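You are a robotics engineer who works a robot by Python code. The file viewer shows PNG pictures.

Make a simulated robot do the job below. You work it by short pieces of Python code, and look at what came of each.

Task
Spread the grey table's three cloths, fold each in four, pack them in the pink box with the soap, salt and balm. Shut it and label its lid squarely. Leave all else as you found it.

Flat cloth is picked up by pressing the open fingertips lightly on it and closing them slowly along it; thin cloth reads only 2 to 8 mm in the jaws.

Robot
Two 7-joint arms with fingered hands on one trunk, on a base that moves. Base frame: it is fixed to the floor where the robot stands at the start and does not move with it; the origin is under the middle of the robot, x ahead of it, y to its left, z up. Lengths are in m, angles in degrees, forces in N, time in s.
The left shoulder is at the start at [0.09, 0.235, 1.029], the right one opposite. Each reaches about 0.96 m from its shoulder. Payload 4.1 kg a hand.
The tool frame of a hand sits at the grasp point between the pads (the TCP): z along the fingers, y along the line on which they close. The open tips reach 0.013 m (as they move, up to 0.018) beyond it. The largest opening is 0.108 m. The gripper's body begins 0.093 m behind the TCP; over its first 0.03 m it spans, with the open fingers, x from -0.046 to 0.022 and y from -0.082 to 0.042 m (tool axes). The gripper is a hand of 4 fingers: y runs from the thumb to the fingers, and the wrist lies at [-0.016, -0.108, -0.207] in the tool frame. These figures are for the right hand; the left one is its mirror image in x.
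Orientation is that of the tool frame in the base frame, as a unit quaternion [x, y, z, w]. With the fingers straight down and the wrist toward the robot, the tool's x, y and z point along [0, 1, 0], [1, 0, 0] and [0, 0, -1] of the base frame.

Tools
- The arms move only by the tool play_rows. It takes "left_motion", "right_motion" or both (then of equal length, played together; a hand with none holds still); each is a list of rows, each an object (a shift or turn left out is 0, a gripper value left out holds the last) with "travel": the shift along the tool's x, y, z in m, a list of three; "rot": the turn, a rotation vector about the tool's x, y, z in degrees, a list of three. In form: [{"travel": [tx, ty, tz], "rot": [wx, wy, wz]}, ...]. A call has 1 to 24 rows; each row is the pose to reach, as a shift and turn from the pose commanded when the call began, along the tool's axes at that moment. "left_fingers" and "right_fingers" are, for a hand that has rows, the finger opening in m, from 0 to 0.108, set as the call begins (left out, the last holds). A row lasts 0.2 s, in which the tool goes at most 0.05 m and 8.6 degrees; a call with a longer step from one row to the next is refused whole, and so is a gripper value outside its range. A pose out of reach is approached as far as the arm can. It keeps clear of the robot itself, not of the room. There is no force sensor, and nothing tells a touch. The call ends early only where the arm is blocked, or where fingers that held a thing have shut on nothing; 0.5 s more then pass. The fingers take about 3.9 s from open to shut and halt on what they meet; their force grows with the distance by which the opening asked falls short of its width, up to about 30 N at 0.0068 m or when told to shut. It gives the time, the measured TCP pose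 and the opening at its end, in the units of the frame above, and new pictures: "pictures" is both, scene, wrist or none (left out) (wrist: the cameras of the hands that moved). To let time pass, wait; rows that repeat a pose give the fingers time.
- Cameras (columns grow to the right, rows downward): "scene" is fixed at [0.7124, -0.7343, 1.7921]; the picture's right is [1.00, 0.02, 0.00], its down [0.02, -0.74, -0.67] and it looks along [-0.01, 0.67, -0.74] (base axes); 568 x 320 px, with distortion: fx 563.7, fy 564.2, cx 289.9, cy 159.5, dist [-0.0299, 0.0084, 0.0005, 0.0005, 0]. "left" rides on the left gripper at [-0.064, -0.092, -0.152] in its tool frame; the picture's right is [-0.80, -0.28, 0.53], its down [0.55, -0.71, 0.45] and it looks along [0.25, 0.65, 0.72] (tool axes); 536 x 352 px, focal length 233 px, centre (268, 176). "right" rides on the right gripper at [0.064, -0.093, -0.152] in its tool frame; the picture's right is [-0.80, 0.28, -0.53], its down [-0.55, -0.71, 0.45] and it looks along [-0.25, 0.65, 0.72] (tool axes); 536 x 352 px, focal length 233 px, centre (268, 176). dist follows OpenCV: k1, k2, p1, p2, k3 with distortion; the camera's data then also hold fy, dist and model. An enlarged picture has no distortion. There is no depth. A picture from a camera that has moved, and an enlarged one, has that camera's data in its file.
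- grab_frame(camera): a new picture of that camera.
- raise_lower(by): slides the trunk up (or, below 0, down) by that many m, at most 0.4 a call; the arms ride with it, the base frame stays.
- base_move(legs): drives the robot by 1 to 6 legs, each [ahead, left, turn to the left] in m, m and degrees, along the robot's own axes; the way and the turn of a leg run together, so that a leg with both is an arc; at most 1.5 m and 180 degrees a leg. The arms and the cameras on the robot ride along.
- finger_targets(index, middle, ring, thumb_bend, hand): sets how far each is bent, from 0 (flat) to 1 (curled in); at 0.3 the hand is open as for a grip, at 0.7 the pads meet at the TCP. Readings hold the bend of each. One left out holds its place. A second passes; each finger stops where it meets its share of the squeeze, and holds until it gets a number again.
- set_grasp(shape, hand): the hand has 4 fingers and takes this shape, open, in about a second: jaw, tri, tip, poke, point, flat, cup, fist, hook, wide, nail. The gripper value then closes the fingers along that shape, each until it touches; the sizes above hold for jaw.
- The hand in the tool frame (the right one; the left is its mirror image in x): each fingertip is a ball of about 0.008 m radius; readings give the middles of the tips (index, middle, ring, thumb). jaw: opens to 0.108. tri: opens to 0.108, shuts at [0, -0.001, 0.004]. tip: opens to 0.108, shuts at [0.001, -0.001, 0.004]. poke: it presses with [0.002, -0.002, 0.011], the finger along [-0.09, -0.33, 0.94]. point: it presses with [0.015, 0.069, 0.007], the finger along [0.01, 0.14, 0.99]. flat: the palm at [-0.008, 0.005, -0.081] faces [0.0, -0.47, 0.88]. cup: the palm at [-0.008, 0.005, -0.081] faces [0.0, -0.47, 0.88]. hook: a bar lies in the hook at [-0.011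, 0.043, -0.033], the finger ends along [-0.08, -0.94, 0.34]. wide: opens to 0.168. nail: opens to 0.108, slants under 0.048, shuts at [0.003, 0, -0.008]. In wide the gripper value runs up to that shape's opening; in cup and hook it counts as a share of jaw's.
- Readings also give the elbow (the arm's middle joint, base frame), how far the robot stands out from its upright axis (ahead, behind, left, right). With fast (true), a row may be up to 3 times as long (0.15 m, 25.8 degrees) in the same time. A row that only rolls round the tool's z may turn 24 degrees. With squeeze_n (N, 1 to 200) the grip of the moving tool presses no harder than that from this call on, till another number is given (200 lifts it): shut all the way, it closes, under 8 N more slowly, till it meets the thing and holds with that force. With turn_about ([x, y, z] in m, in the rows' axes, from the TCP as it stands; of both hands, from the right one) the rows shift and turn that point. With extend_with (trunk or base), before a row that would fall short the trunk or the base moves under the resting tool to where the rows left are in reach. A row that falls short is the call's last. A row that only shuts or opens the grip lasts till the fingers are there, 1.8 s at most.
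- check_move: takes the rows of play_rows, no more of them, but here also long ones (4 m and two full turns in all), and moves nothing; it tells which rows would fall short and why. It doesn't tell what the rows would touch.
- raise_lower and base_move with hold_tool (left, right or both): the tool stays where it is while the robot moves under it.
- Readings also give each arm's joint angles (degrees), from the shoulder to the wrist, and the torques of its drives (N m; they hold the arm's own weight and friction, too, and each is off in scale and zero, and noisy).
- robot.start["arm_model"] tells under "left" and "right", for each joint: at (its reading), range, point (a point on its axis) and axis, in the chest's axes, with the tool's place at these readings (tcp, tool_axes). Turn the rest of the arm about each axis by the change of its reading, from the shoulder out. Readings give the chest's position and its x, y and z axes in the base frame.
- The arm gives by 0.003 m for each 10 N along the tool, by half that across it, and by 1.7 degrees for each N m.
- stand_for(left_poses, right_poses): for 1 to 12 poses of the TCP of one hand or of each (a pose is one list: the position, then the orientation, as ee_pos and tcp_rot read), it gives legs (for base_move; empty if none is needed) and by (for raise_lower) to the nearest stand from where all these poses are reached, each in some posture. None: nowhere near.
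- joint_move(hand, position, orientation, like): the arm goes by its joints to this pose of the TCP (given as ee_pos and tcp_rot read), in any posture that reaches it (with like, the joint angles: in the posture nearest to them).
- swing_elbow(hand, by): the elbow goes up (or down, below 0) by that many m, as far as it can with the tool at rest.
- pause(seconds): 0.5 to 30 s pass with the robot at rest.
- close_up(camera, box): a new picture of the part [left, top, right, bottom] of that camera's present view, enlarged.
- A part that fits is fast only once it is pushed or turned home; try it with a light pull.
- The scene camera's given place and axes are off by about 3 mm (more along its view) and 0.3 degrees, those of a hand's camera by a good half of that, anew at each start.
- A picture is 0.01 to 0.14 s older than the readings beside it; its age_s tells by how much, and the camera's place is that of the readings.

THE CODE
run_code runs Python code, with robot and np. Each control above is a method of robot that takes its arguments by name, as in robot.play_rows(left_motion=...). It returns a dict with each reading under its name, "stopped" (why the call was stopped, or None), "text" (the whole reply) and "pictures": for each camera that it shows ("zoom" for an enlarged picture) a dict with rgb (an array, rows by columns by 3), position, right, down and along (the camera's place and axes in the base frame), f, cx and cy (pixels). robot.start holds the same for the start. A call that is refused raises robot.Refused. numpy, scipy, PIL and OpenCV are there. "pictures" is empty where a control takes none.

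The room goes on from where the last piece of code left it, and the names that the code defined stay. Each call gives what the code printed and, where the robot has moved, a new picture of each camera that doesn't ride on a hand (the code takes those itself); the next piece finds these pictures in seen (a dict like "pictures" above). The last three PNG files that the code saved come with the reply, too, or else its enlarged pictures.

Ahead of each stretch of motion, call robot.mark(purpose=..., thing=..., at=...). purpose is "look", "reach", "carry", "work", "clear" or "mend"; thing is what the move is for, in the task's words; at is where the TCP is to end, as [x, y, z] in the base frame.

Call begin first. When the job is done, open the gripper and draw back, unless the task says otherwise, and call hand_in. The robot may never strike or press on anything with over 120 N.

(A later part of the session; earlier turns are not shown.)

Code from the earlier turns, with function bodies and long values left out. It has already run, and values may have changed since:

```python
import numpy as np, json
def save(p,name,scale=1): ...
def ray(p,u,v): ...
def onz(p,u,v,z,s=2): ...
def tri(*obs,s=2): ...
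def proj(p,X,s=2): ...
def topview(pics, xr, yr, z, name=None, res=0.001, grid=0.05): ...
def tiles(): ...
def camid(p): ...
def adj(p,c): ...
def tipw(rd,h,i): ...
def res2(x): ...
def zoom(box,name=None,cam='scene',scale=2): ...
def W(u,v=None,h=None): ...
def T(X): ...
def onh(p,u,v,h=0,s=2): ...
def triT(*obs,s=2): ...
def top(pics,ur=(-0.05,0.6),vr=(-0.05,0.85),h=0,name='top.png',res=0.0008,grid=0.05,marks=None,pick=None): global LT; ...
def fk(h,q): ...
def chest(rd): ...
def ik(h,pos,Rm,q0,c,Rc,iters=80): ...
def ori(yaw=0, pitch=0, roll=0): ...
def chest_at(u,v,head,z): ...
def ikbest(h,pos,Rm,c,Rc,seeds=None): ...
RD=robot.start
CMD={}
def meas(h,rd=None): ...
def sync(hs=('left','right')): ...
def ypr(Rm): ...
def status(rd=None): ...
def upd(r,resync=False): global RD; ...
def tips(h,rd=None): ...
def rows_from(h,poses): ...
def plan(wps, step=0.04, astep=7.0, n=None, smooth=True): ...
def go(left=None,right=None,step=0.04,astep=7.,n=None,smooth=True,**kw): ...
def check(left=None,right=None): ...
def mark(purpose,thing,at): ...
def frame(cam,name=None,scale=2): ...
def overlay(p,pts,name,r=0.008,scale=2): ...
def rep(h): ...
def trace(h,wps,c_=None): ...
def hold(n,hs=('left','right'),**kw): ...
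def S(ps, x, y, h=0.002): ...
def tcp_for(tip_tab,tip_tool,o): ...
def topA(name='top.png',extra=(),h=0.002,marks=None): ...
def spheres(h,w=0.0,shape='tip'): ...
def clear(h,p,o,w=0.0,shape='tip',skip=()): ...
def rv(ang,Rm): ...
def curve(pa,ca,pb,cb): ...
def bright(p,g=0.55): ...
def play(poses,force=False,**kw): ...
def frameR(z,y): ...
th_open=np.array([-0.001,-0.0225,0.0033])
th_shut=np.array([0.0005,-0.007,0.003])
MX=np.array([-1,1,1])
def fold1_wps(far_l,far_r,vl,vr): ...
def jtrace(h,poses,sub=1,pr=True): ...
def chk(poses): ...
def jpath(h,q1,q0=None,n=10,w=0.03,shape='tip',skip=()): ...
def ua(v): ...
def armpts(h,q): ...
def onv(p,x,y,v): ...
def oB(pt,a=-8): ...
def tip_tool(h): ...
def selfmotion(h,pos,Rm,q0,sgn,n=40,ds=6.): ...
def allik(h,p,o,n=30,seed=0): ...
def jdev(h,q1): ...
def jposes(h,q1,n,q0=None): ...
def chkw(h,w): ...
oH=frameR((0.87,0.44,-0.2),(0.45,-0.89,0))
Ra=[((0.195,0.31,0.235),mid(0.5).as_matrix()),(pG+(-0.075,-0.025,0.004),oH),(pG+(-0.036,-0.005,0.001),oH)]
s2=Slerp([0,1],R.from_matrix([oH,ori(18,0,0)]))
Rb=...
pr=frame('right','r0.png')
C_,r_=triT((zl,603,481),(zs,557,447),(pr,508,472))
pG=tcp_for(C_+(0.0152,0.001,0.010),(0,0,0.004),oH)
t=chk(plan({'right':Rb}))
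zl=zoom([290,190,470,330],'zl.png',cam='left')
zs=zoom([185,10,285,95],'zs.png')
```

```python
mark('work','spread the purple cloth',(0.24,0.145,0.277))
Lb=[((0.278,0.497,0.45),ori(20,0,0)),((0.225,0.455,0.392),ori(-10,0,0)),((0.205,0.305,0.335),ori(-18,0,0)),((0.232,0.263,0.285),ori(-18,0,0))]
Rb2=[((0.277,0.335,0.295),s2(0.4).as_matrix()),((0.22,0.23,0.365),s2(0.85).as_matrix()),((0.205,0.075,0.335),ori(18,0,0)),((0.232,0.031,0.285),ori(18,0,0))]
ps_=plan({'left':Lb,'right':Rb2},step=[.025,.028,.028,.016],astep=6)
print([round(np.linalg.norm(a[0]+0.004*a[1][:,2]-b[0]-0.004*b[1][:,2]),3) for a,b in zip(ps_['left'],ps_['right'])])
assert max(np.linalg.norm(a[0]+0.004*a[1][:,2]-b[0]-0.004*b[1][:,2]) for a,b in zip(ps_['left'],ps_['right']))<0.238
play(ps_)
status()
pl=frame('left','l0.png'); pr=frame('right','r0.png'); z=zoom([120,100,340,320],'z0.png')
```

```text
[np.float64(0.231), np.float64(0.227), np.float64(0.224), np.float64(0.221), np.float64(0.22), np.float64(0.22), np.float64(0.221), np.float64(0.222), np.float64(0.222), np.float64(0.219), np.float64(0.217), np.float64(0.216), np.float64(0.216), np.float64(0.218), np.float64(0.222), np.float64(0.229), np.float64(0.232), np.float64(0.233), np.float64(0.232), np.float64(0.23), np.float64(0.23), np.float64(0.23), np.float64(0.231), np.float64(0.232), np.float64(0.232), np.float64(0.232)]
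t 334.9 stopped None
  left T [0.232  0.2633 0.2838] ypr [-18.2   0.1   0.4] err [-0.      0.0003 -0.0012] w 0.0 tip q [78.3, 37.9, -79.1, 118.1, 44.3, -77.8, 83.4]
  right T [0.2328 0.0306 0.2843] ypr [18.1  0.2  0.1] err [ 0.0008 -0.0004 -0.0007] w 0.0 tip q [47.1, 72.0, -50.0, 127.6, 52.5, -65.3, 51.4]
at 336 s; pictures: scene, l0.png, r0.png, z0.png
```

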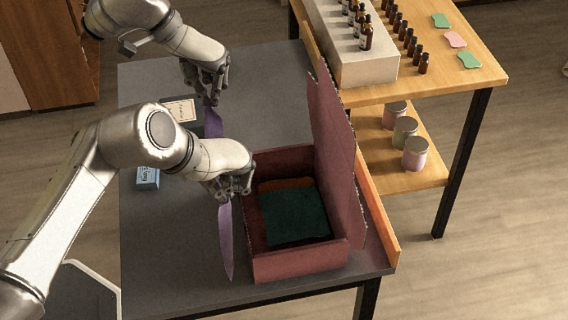

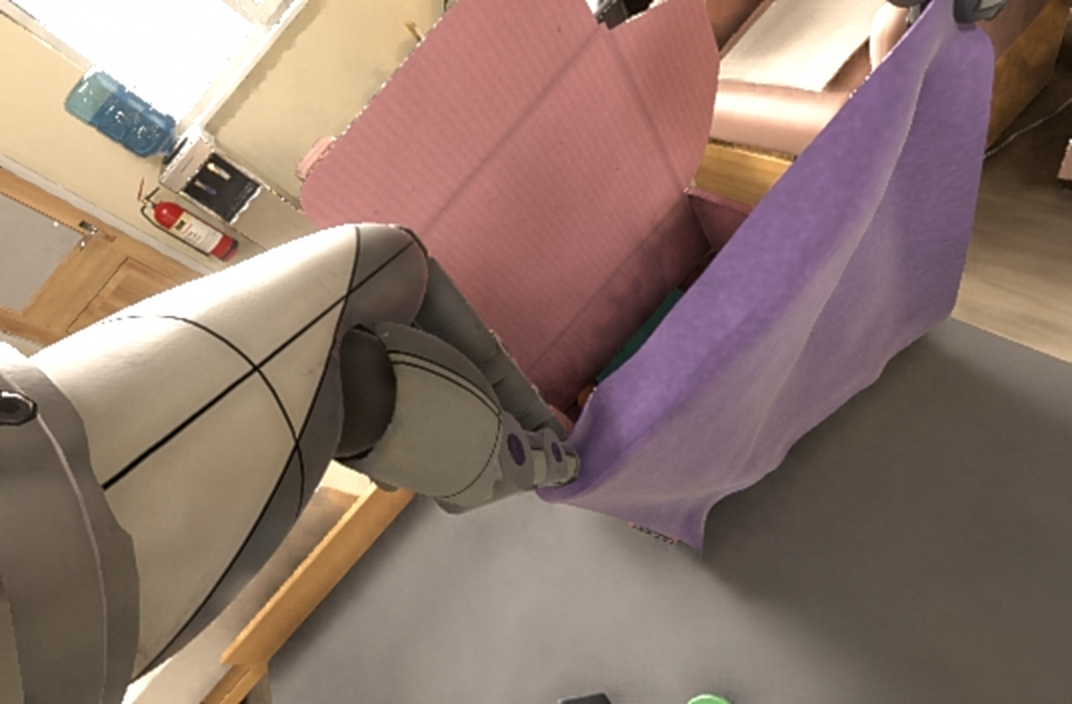

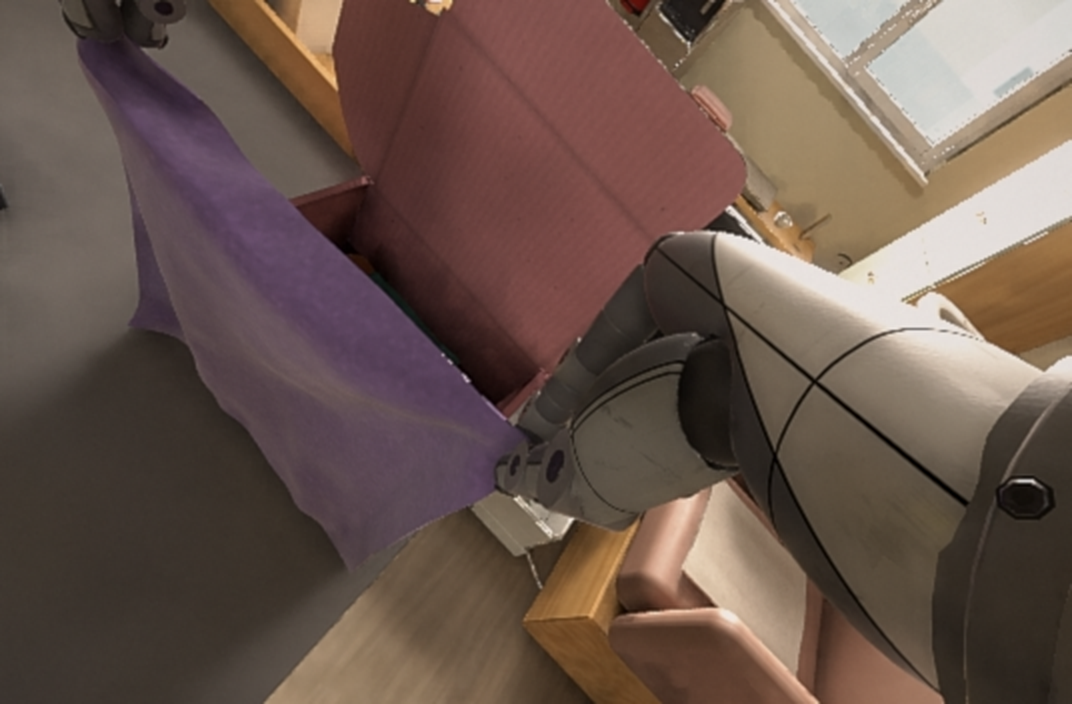

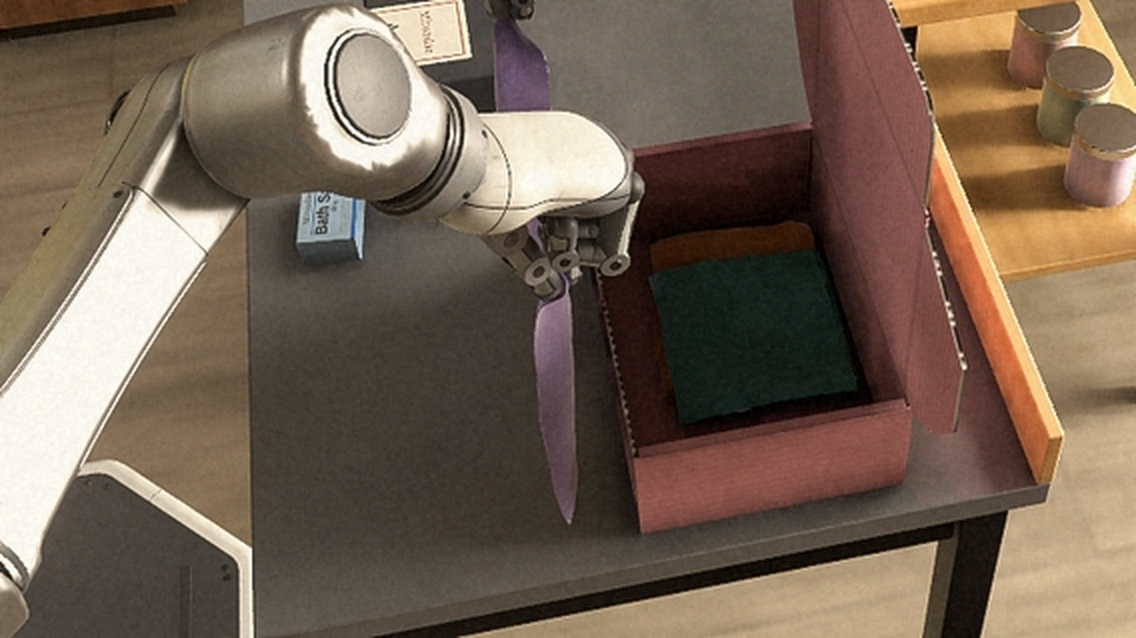

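```python
print(triT((pl,701,552),(pr,131,327)),triT((pr,350,572),(z,569,523)))
cc,Rcc=chest(RD)
def lay_wps(yl,pl_end,vl=0.264,vr=0.030):
    prof=[(0.247,0.258),(0.232,0.240),(0.184,0.201),(0.112,0.135),(0.045,0.066),(0.008,0.023),(-0.008,0.0045)]; fr=[0,.09,.3,.6,.83,.96,1]
    L=[];Rr=[]
    for (u,h),f in zip(prof,fr):
        o=ori(-18+(yl+18)*f,pl_end*f,0); L.append((tcp_for((u,vl,h),(0,0,0.004),o),o))
        o=ori(18+7*f,48*f,0); Rr.append((tcp_for((u,vr,h),(0,0,0.004),o),o))
    return L,Rr
for yl,pe in [(-25,48),(-40,45),(-45,42),(-50,45),(-40,38)]:
    L,Rr=lay_wps(yl,pe)
    L2=[((-0.066,0.242,0.03),ori(yl-5,pe-6,0)),((-0.02,0.241,0.075),rv(20,ori(yl-3,45,0))),((0.05,0.239,0.10),rv(40,ori((yl-28)/2-3,45,0))),((0.12,0.237,0.07),rv(56,ori(-32,45,0))),((0.165,0.2355,0.021),rv(64,ori(-28,45,0))),((0.16,0.25,0.11),rv(50,ori(-28,45,0))),((0.12,0.40,0.2),ori(-30,0,0))]
    ps_=plan({'left':L+L2},step=0.03); o_=jtrace('left',ps_['left'],pr=False)
    print(yl,pe,chk(ps_)); print('   ',[q[4:].round(0).tolist() for q,e,m in o_[10::2]])
```

```text
(array([0.2292, 0.2746, 0.0246]), [0.0072, 0.0072]) (array([0.2139, 0.0223, 0.0337]), [0.0005, 0.0005])
-25 48 every row is in reach
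    [[-72.0, -42.0, 88.0], [-94.0, -47.0, 113.0], [-89.0, -46.0, 103.0], [-62.0, -44.0, 77.0], [-30.0, -58.0, 61.0], [-3.0, -69.0, 59.0], [20.0, -66.0, 62.0], [33.0, -60.0, 61.0], [31.0, -60.0, 65.0], [23.0, -65.0, 70.0], [26.0, -71.0, 70.0], [28.0, -73.0, 70.0], [28.0, -71.0, 67.0]]
-40 45 every row is in reach
    [[-61.0, -28.0, 79.0], [-97.0, -29.0, 120.0], [-86.0, -28.0, 103.0], [-51.0, -31.0, 76.0], [-23.0, -46.0, 70.0], [0.0, -57.0, 70.0], [21.0, -59.0, 70.0], [34.0, -57.0, 66.0], [31.0, -58.0, 68.0], [23.0, -64.0, 71.0], [26.0, -70.0, 71.0], [28.0, -72.0, 70.0], [28.0, -71.0, 67.0]]
-45 42 every row is in reach
    [[-51.0, -27.0, 73.0], [-72.0, 11.0, 68.0], [-69.0, -10.0, 75.0], [-44.0, -27.0, 72.0], [-21.0, -40.0, 71.0], [1.0, -53.0, 72.0], [21.0, -58.0, 71.0], [34.0, -56.0, 67.0], [32.0, -58.0, 68.0], [23.0, -64.0, 72.0], [26.0, -70.0, 71.0], [28.0, -72.0, 70.0], [28.0, -71.0, 67.0]]
-50 45 every row is in reach
    [[-56.0, -14.0, 73.0], [-60.0, 17.0, 56.0], [-62.0, -0.0, 65.0], [-44.0, -20.0, 75.0], [-21.0, -35.0, 75.0], [-0.0, -47.0, 75.0], [19.0, -55.0, 74.0], [34.0, -55.0, 69.0], [32.0, -57.0, 69.0], [23.0, -63.0, 72.0], [26.0, -70.0, 72.0], [28.0, -72.0, 70.0], [28.0, -71.0, 67.0]]
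-40 38 every row is in reach
    [[-46.0, -38.0, 70.0], [-74.0, -15.0, 85.0], [-61.0, -25.0, 71.0], [-42.0, -33.0, 66.0], [-20.0, -46.0, 66.0], [2.0, -58.0, 68.0], [22.0, -60.0, 68.0], [35.0, -57.0, 65.0], [31.0, -59.0, 67.0], [23.0, -64.0, 71.0], [26.0, -70.0, 71.0], [28.0, -73.0, 70.0], [28.0, -71.0, 67.0]]
at 337 s; pictures: scene
```

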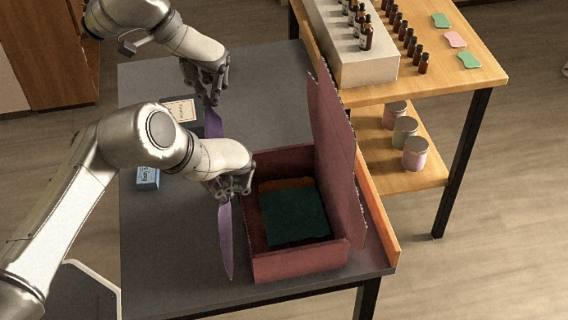

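```python
L,Rr=lay_wps(-25,48)
L[0]=(L[0][0]+(0.005,0,0),L[0][1]); Rr[0]=(Rr[0][0]+(0.009,0,0),Rr[0][1]); L[1]=(L[1][0]+(0.002,0,0),L[1][1]); Rr[1]=(Rr[1][0]+(0.004,0,0),Rr[1][1])
mark('work','spread the purple cloth',(-0.011,0.147,0.007))
go(left=L,right=Rr,step=[.014,.012,.02,.022,.022,.016,.01])
status()
ps=topA()
pl=frame('left','l0.png'); pr=frame('right','r0.png')
```

```text
t 343.0 stopped None
  left T [-0.0109  0.2669  0.0065] ypr [-25.3  47.8   0.5] err [-0.0002  0.0017 -0.0007] w 0.0 tip q [31.8, 26.0, -115.2, 95.4, -67.6, -85.6, 120.6]
  right T [-0.0105  0.0283  0.0069] ypr [25.3 48.1  0.1] err [ 0.0002 -0.0004 -0.0003] w 0.0 tip q [-35.2, 19.7, -11.2, 100.1, -31.2, 30.0, 39.3]
at 344 s; pictures: scene, top.png, l0.png, r0.png
```

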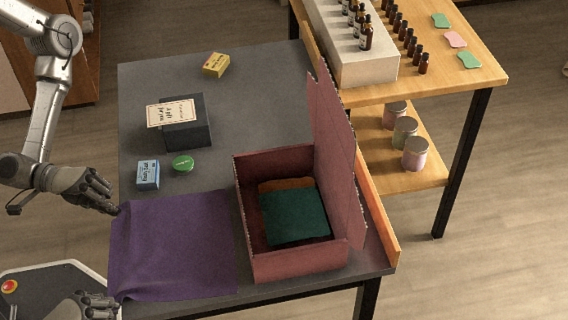

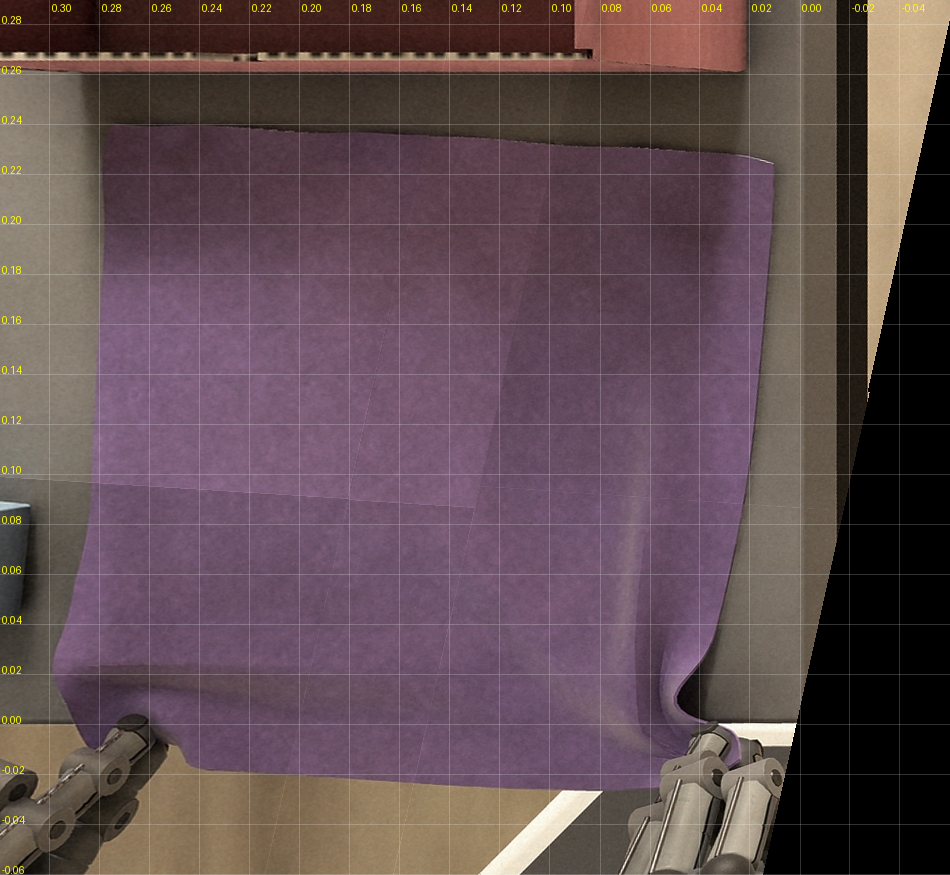

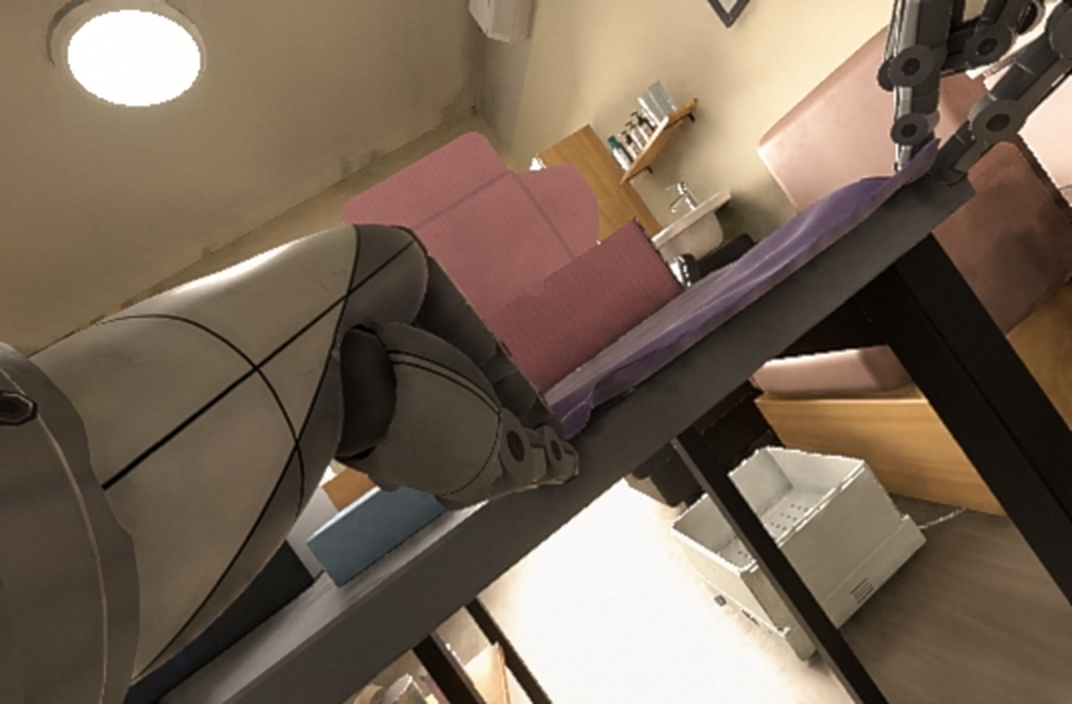

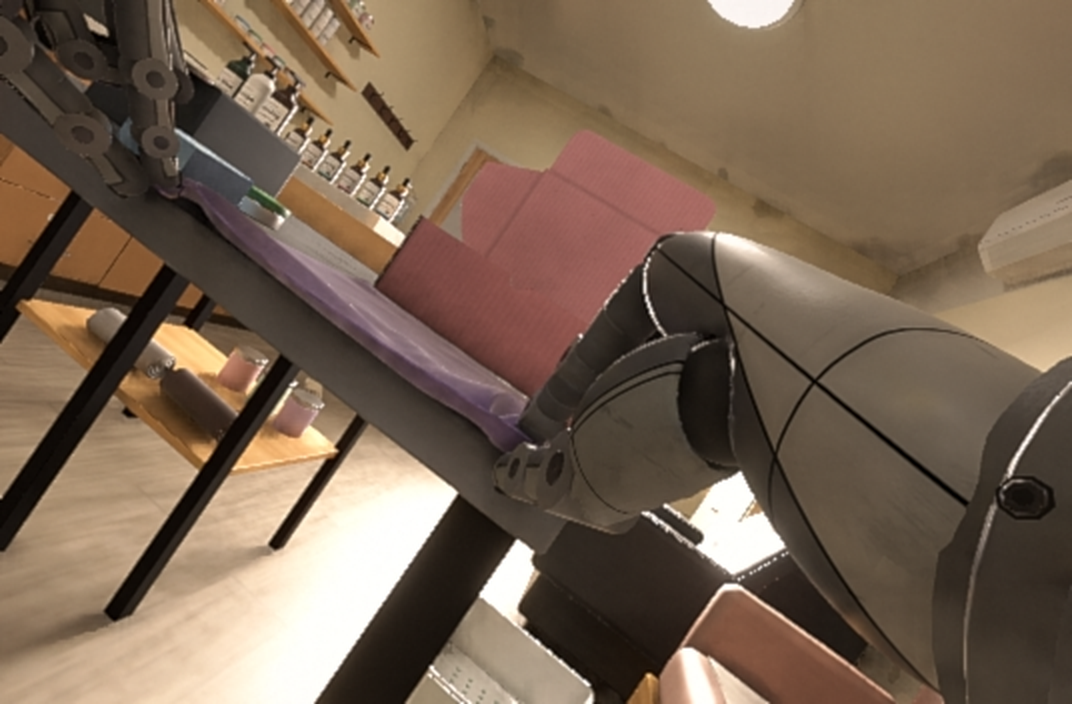

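```python
mark('clear','purple cloth, spread',(0.0,0.147,-0.005))
th48=np.array([-0.003,-0.031,0.0026]); oL=ori(-25,50,0); oR=ori(25,50,0)
pL=tcp_for((-0.016,0.275,-0.029),th48*MX,oL); pR=tcp_for((-0.017,0.027,-0.029),th48,oR)
l0=T(CMD['left'][0]); r0=T(CMD['right'][0])
ps_=plan({'left':[(l0+(0,0,0.001),CMD['left'][1]),(pL,oL)],'right':[(r0+(0,0,0.001),CMD['right'][1]),(pR,oR)]},n=9,step=[0.0004,0.003])
for h in ps_: ps_[h]+=[ps_[h][-1]]*2
play(ps_,lf=0.048,rf=0.048)
status(); print(tips('left'),tips('right'))
ps=topA()
pl=frame('left','l0.png'); pr=frame('right','r0.png')
```

```text
t 347.7 stopped None
  left T [-0.0007  0.2662 -0.0047] ypr [-25.8  49.8   0.9] err [ 0.0003  0.0015 -0.0011] w 0.0473 tip q [31.5, 25.0, -114.8, 91.0, -69.4, -85.1, 123.6]
  right T [-0.001   0.0371 -0.0045] ypr [25.2 49.8  0.2] err [ 0.001  -0.0002 -0.0009] w 0.0473 tip q [-33.3, 17.4, -11.3, 96.7, -30.4, 32.4, 36.9]
[[ 0.0204  0.2557  0.0156]
 [-0.0352  0.2913  0.0247]
 [-0.0358  0.3117  0.0278]
 [-0.0155  0.2767 -0.0311]] [[ 0.0206  0.047   0.0163]
 [-0.0345  0.0113  0.0253]
 [-0.0351 -0.0088  0.0277]
 [-0.0158  0.0269 -0.0305]]
at 348 s; pictures: scene, top.png, l0.png, r0.png
```

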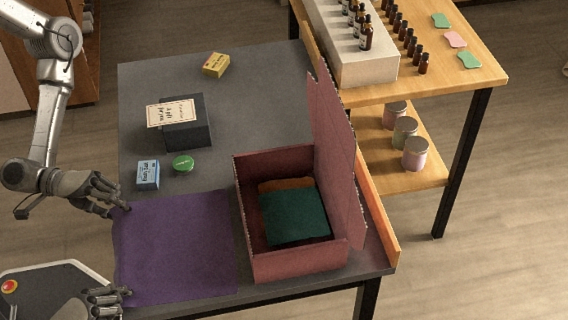

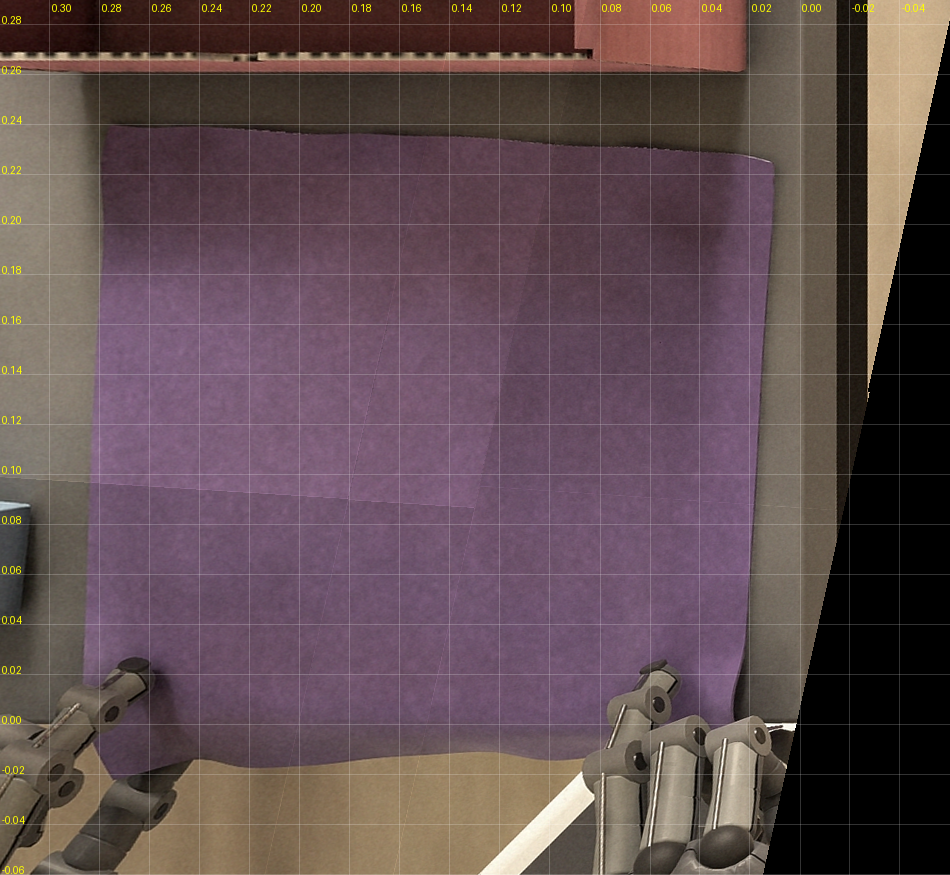

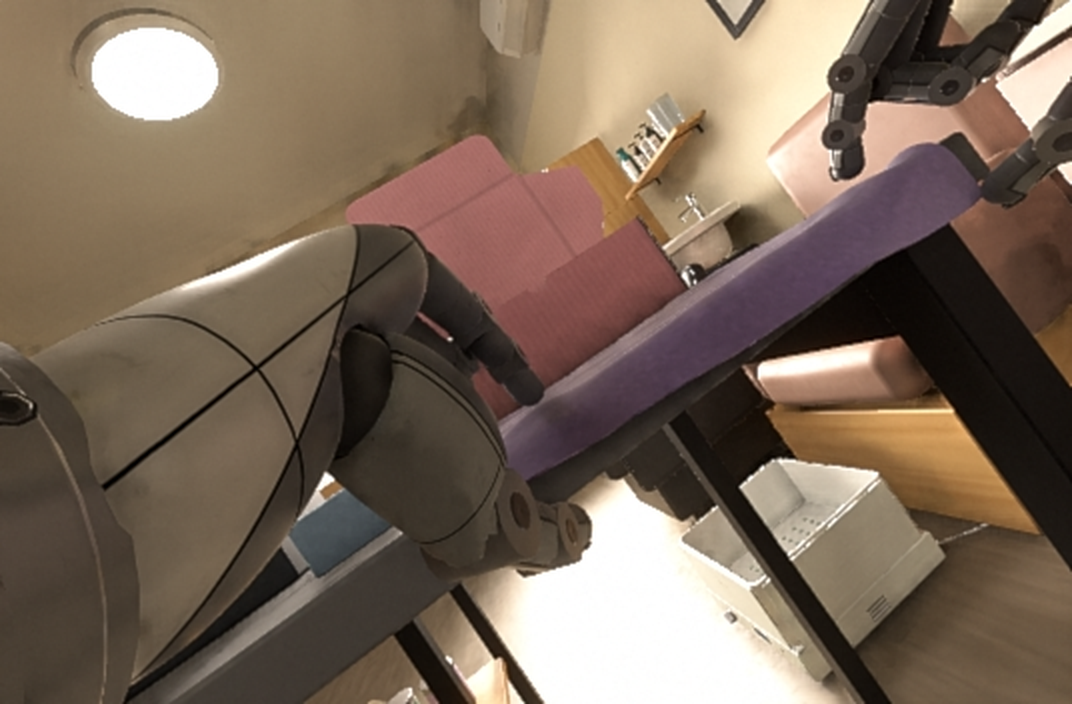

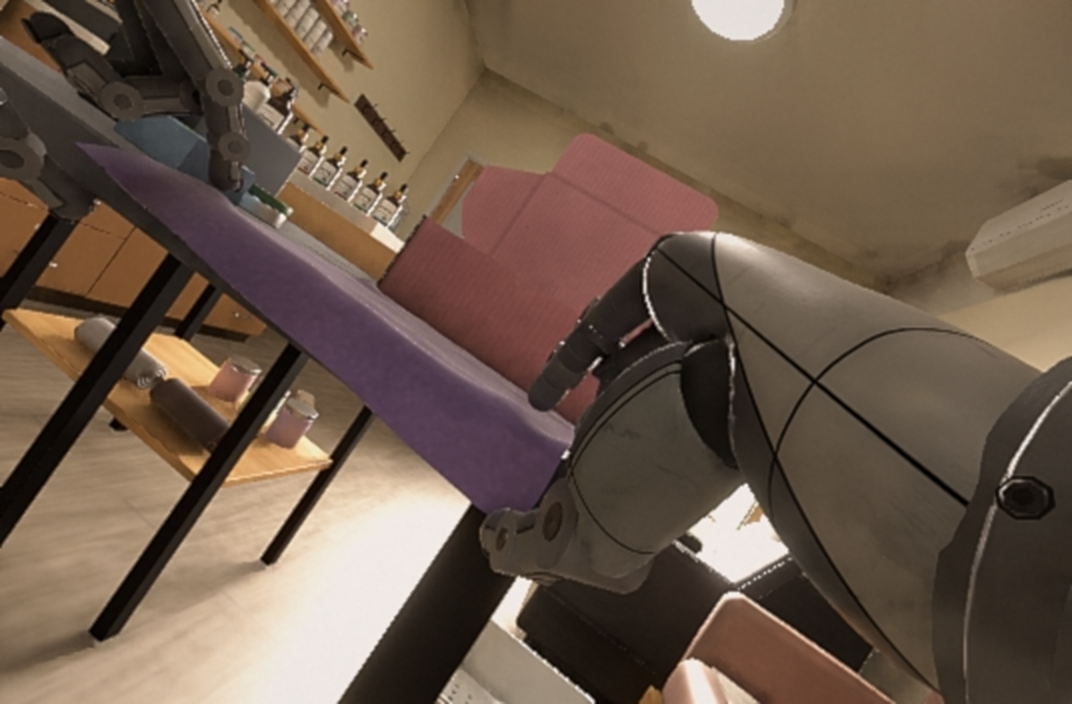

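```python
zl=zoom([410,45,536,135],'zl.png',cam='left'); zr=zoom([220,190,330,290],'zr.png',cam='right'); zr2=zoom([0,40,140,130],'zr2.png',cam='right')
print(triT((pr,77,143),(ps[0],*proj(ps[0],W(np.array((-0.022,0.274,0.002))),2))))
```

```text
(array([-0.0235,  0.281 , -0.0074]), [0.001, 0.001])
at 348 s; pictures: zl.png, zr.png, zr2.png
```

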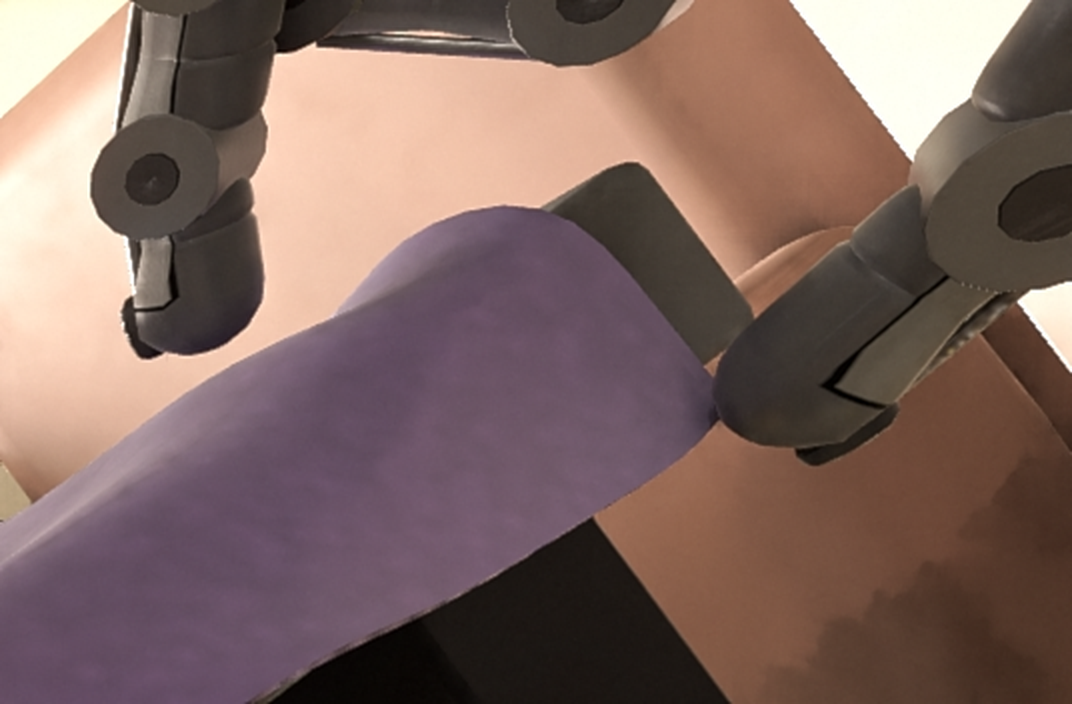

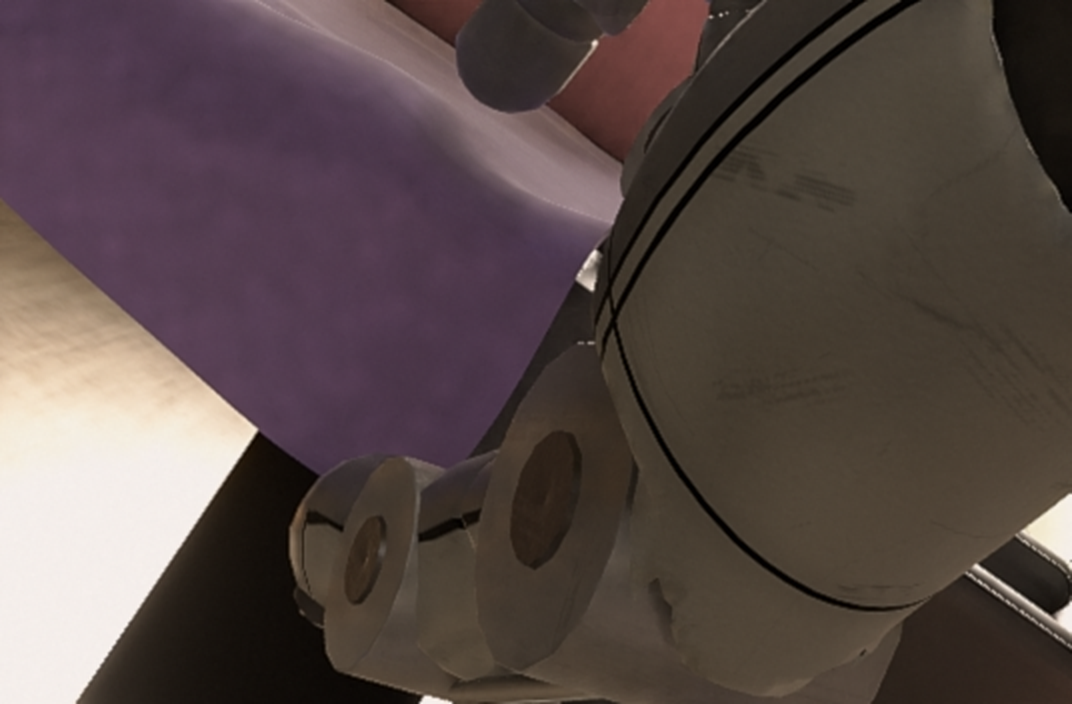

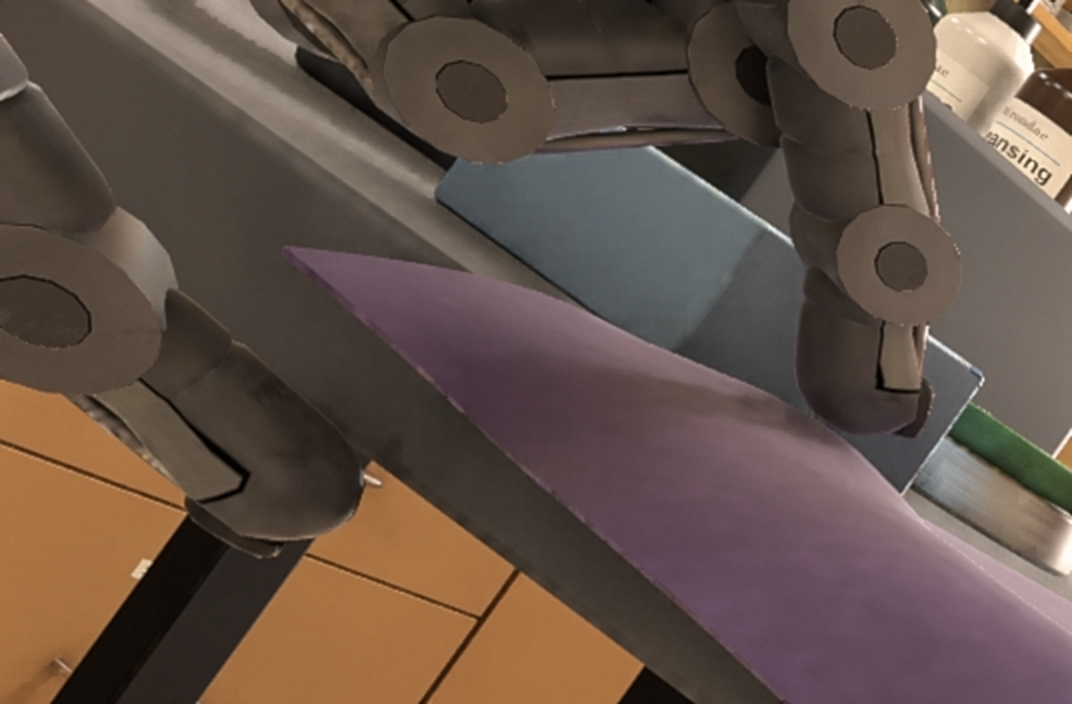

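```python
mark('reach','purple cloth, near right corner',(0.0,0.04,-0.005))
ixR=tip_tool('right')[0]; print(ixR)
oQ=ori(25,40,0)
go(right=[(tcp_for((0.0065,0.050,0.018),ixR,oQ),oQ),(tcp_for((0.006,0.050,0.0080),ixR,oQ),oQ)],step=[0.008,0.005])
go(right=[(tcp_for((0.0235,0.050,0.0080),ixR,oQ),oQ)],n=4)
print(tips('right'))
zl=zoom([410,45,536,135],'zl.png',cam='left'); zr=zoom([200,170,330,290],'zr.png',cam='right'); ps=topA()
```

```text
[-0.0003  0.0312  0.0047]
[[ 0.025   0.0496  0.008 ]
 [-0.0287  0.0151  0.0271]
 [-0.0288 -0.0047  0.0311]
 [-0.0188  0.0264 -0.0319]]
at 350 s; pictures: scene, zl.png, zr.png, top.png
```

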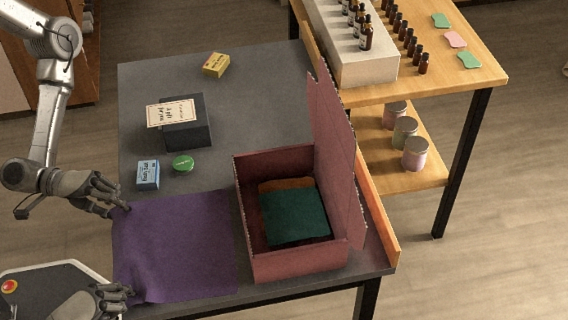

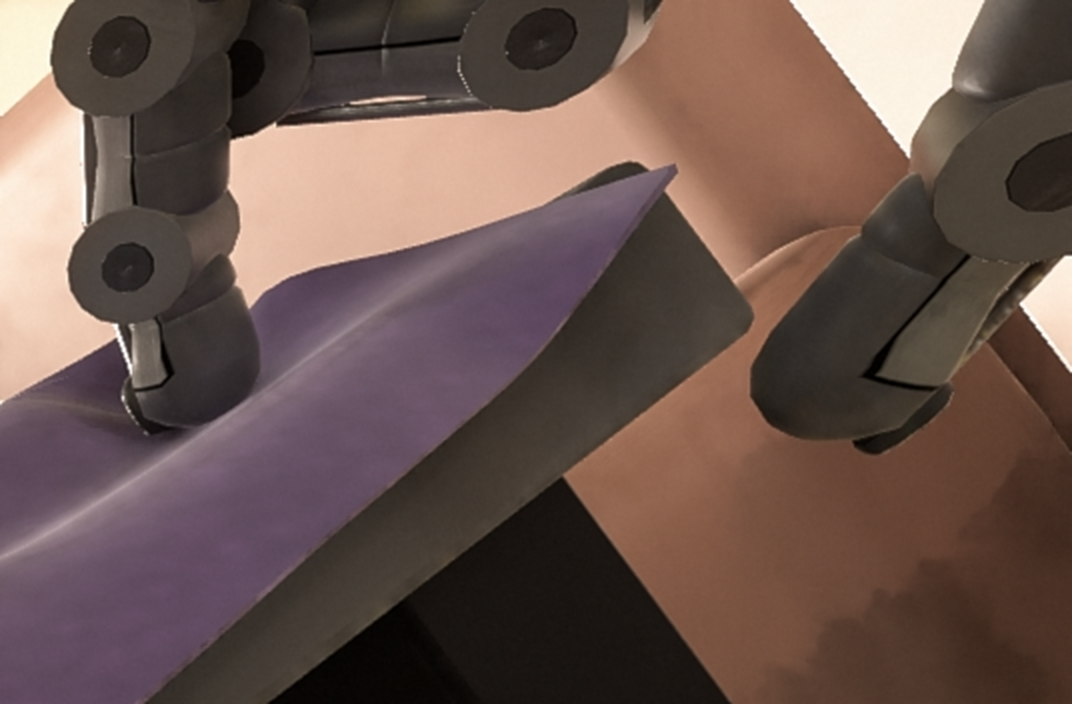

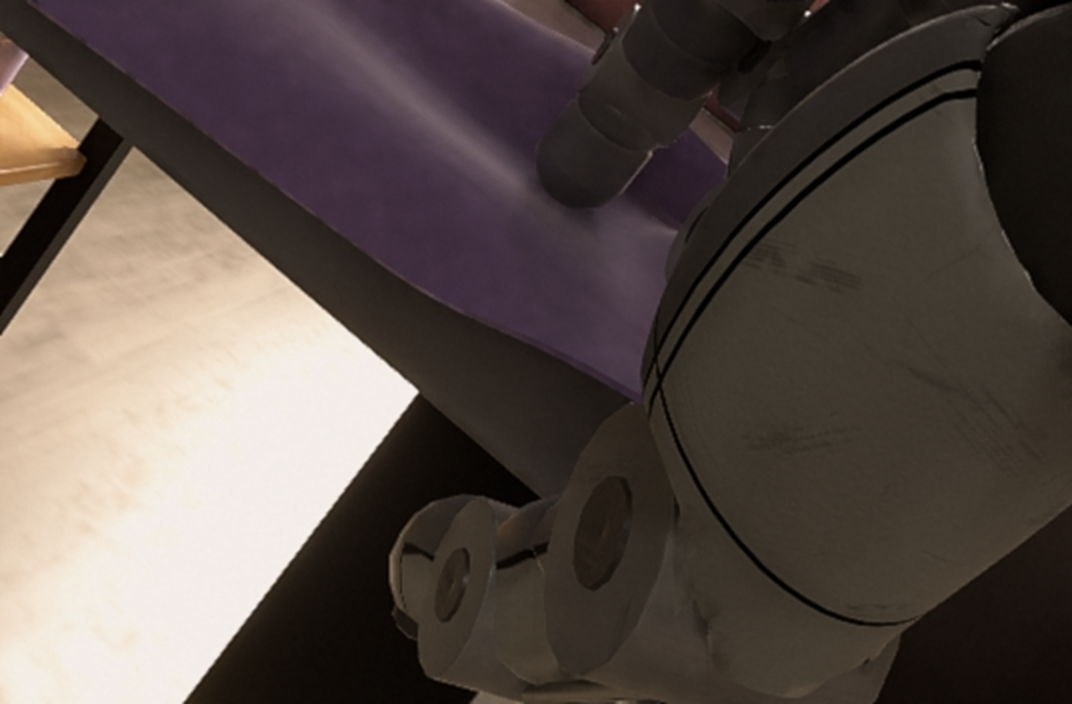

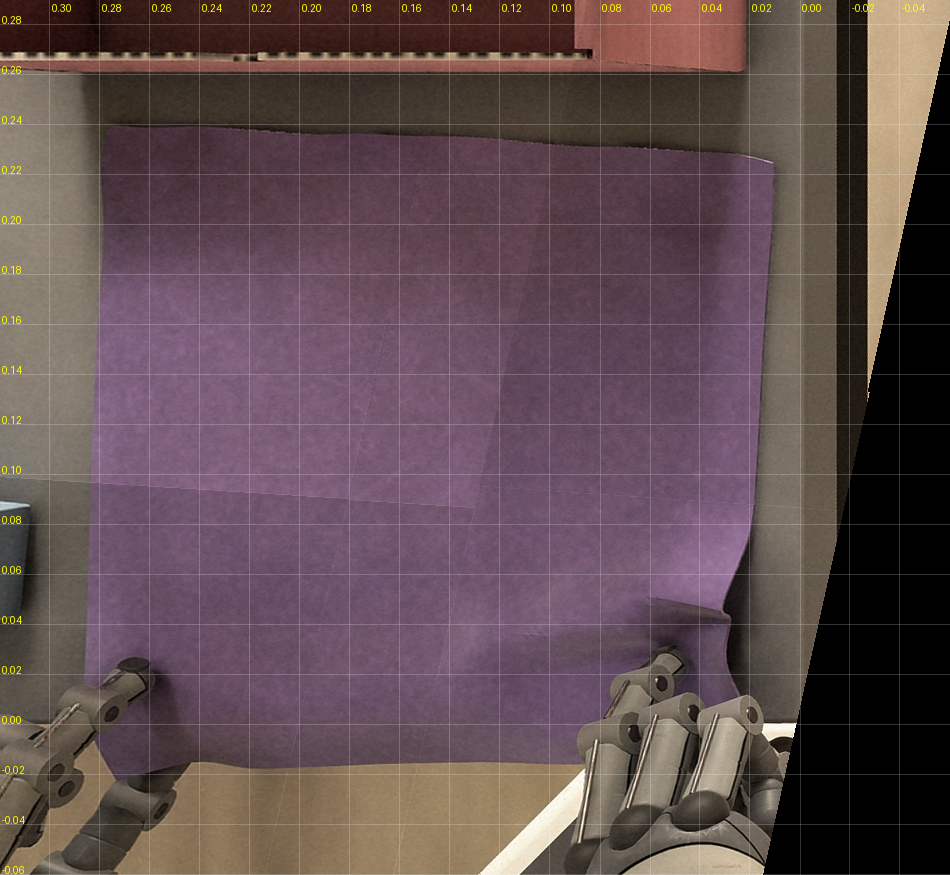

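```python
mark('reach','purple cloth, near corners',(-0.01,0.15,0.004))
ix30=np.array([-0.0003,0.0225,0.0045])
play(plan({'right':[(tcp_for((0.0225,0.049,0.0082),ix30,oQ),oQ)],'left':[(tcp_for((-0.0135,0.272,-0.0215),th_open*MX,oL),oL)]},n=4),lf=0.03,rf=0.03)
print(tips('left')[[0,3]],tips('right')[[0,3]])
oR=ori(25,48,0)
pL=tcp_for((-0.0135,0.2705,-0.003),th_shut*MX,oL); pR=tcp_for((-0.0155,0.0345,-0.003),th_shut,oR)
l0=T(CMD['left'][0]); r0=T(CMD['right'][0])
ps_=plan({'left':[(l0*0.6+pL*0.4,oL),(pL,oL)],'right':[(r0*0.75+pR*0.25+(0,0,0.004),ori(25,43,0)),(pR,oR)]},n=4)
for h in ps_: ps_[h]+= [ps_[h][-1]]*3
play(ps_,lf=0,rf=0,squeeze_n=15)
status(); print(tips('left')[[0,3]],tips('right')[[0,3]])
zl=zoom([410,45,536,135],'zl.png',cam='left'); zr2=zoom([0,40,140,130],'zr2.png',cam='right'); ps=topA()
```

```text
[[ 0.0141  0.2594  0.0118]
 [-0.0135  0.2743 -0.0234]] [[ 0.0222  0.0485  0.0084]
 [-0.0092  0.0325 -0.0191]]
t 353.7 stopped None
  left T [-0.0119  0.2713  0.0044] ypr [-25.6  49.9   0.8] err [-0.0006  0.0013  0.0001] w 0.0 tip q [31.6, 25.9, -115.9, 93.5, -69.8, -86.8, 122.3]
  right T [-0.0125  0.0345  0.0033] ypr [25.2 47.9  0.1] err [ 0.0006 -0.0006 -0.0009] w 0.013 tip q [-35.4, 19.2, -11.9, 100.2, -31.1, 29.5, 38.4]
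[[-0.0045  0.2669  0.007 ]
 [-0.0133  0.2711 -0.0049]] [[-0.0081  0.0389  0.0071]
 [-0.0173  0.0335 -0.0037]]
at 354 s; pictures: scene, zl.png, zr2.png, top.png
```

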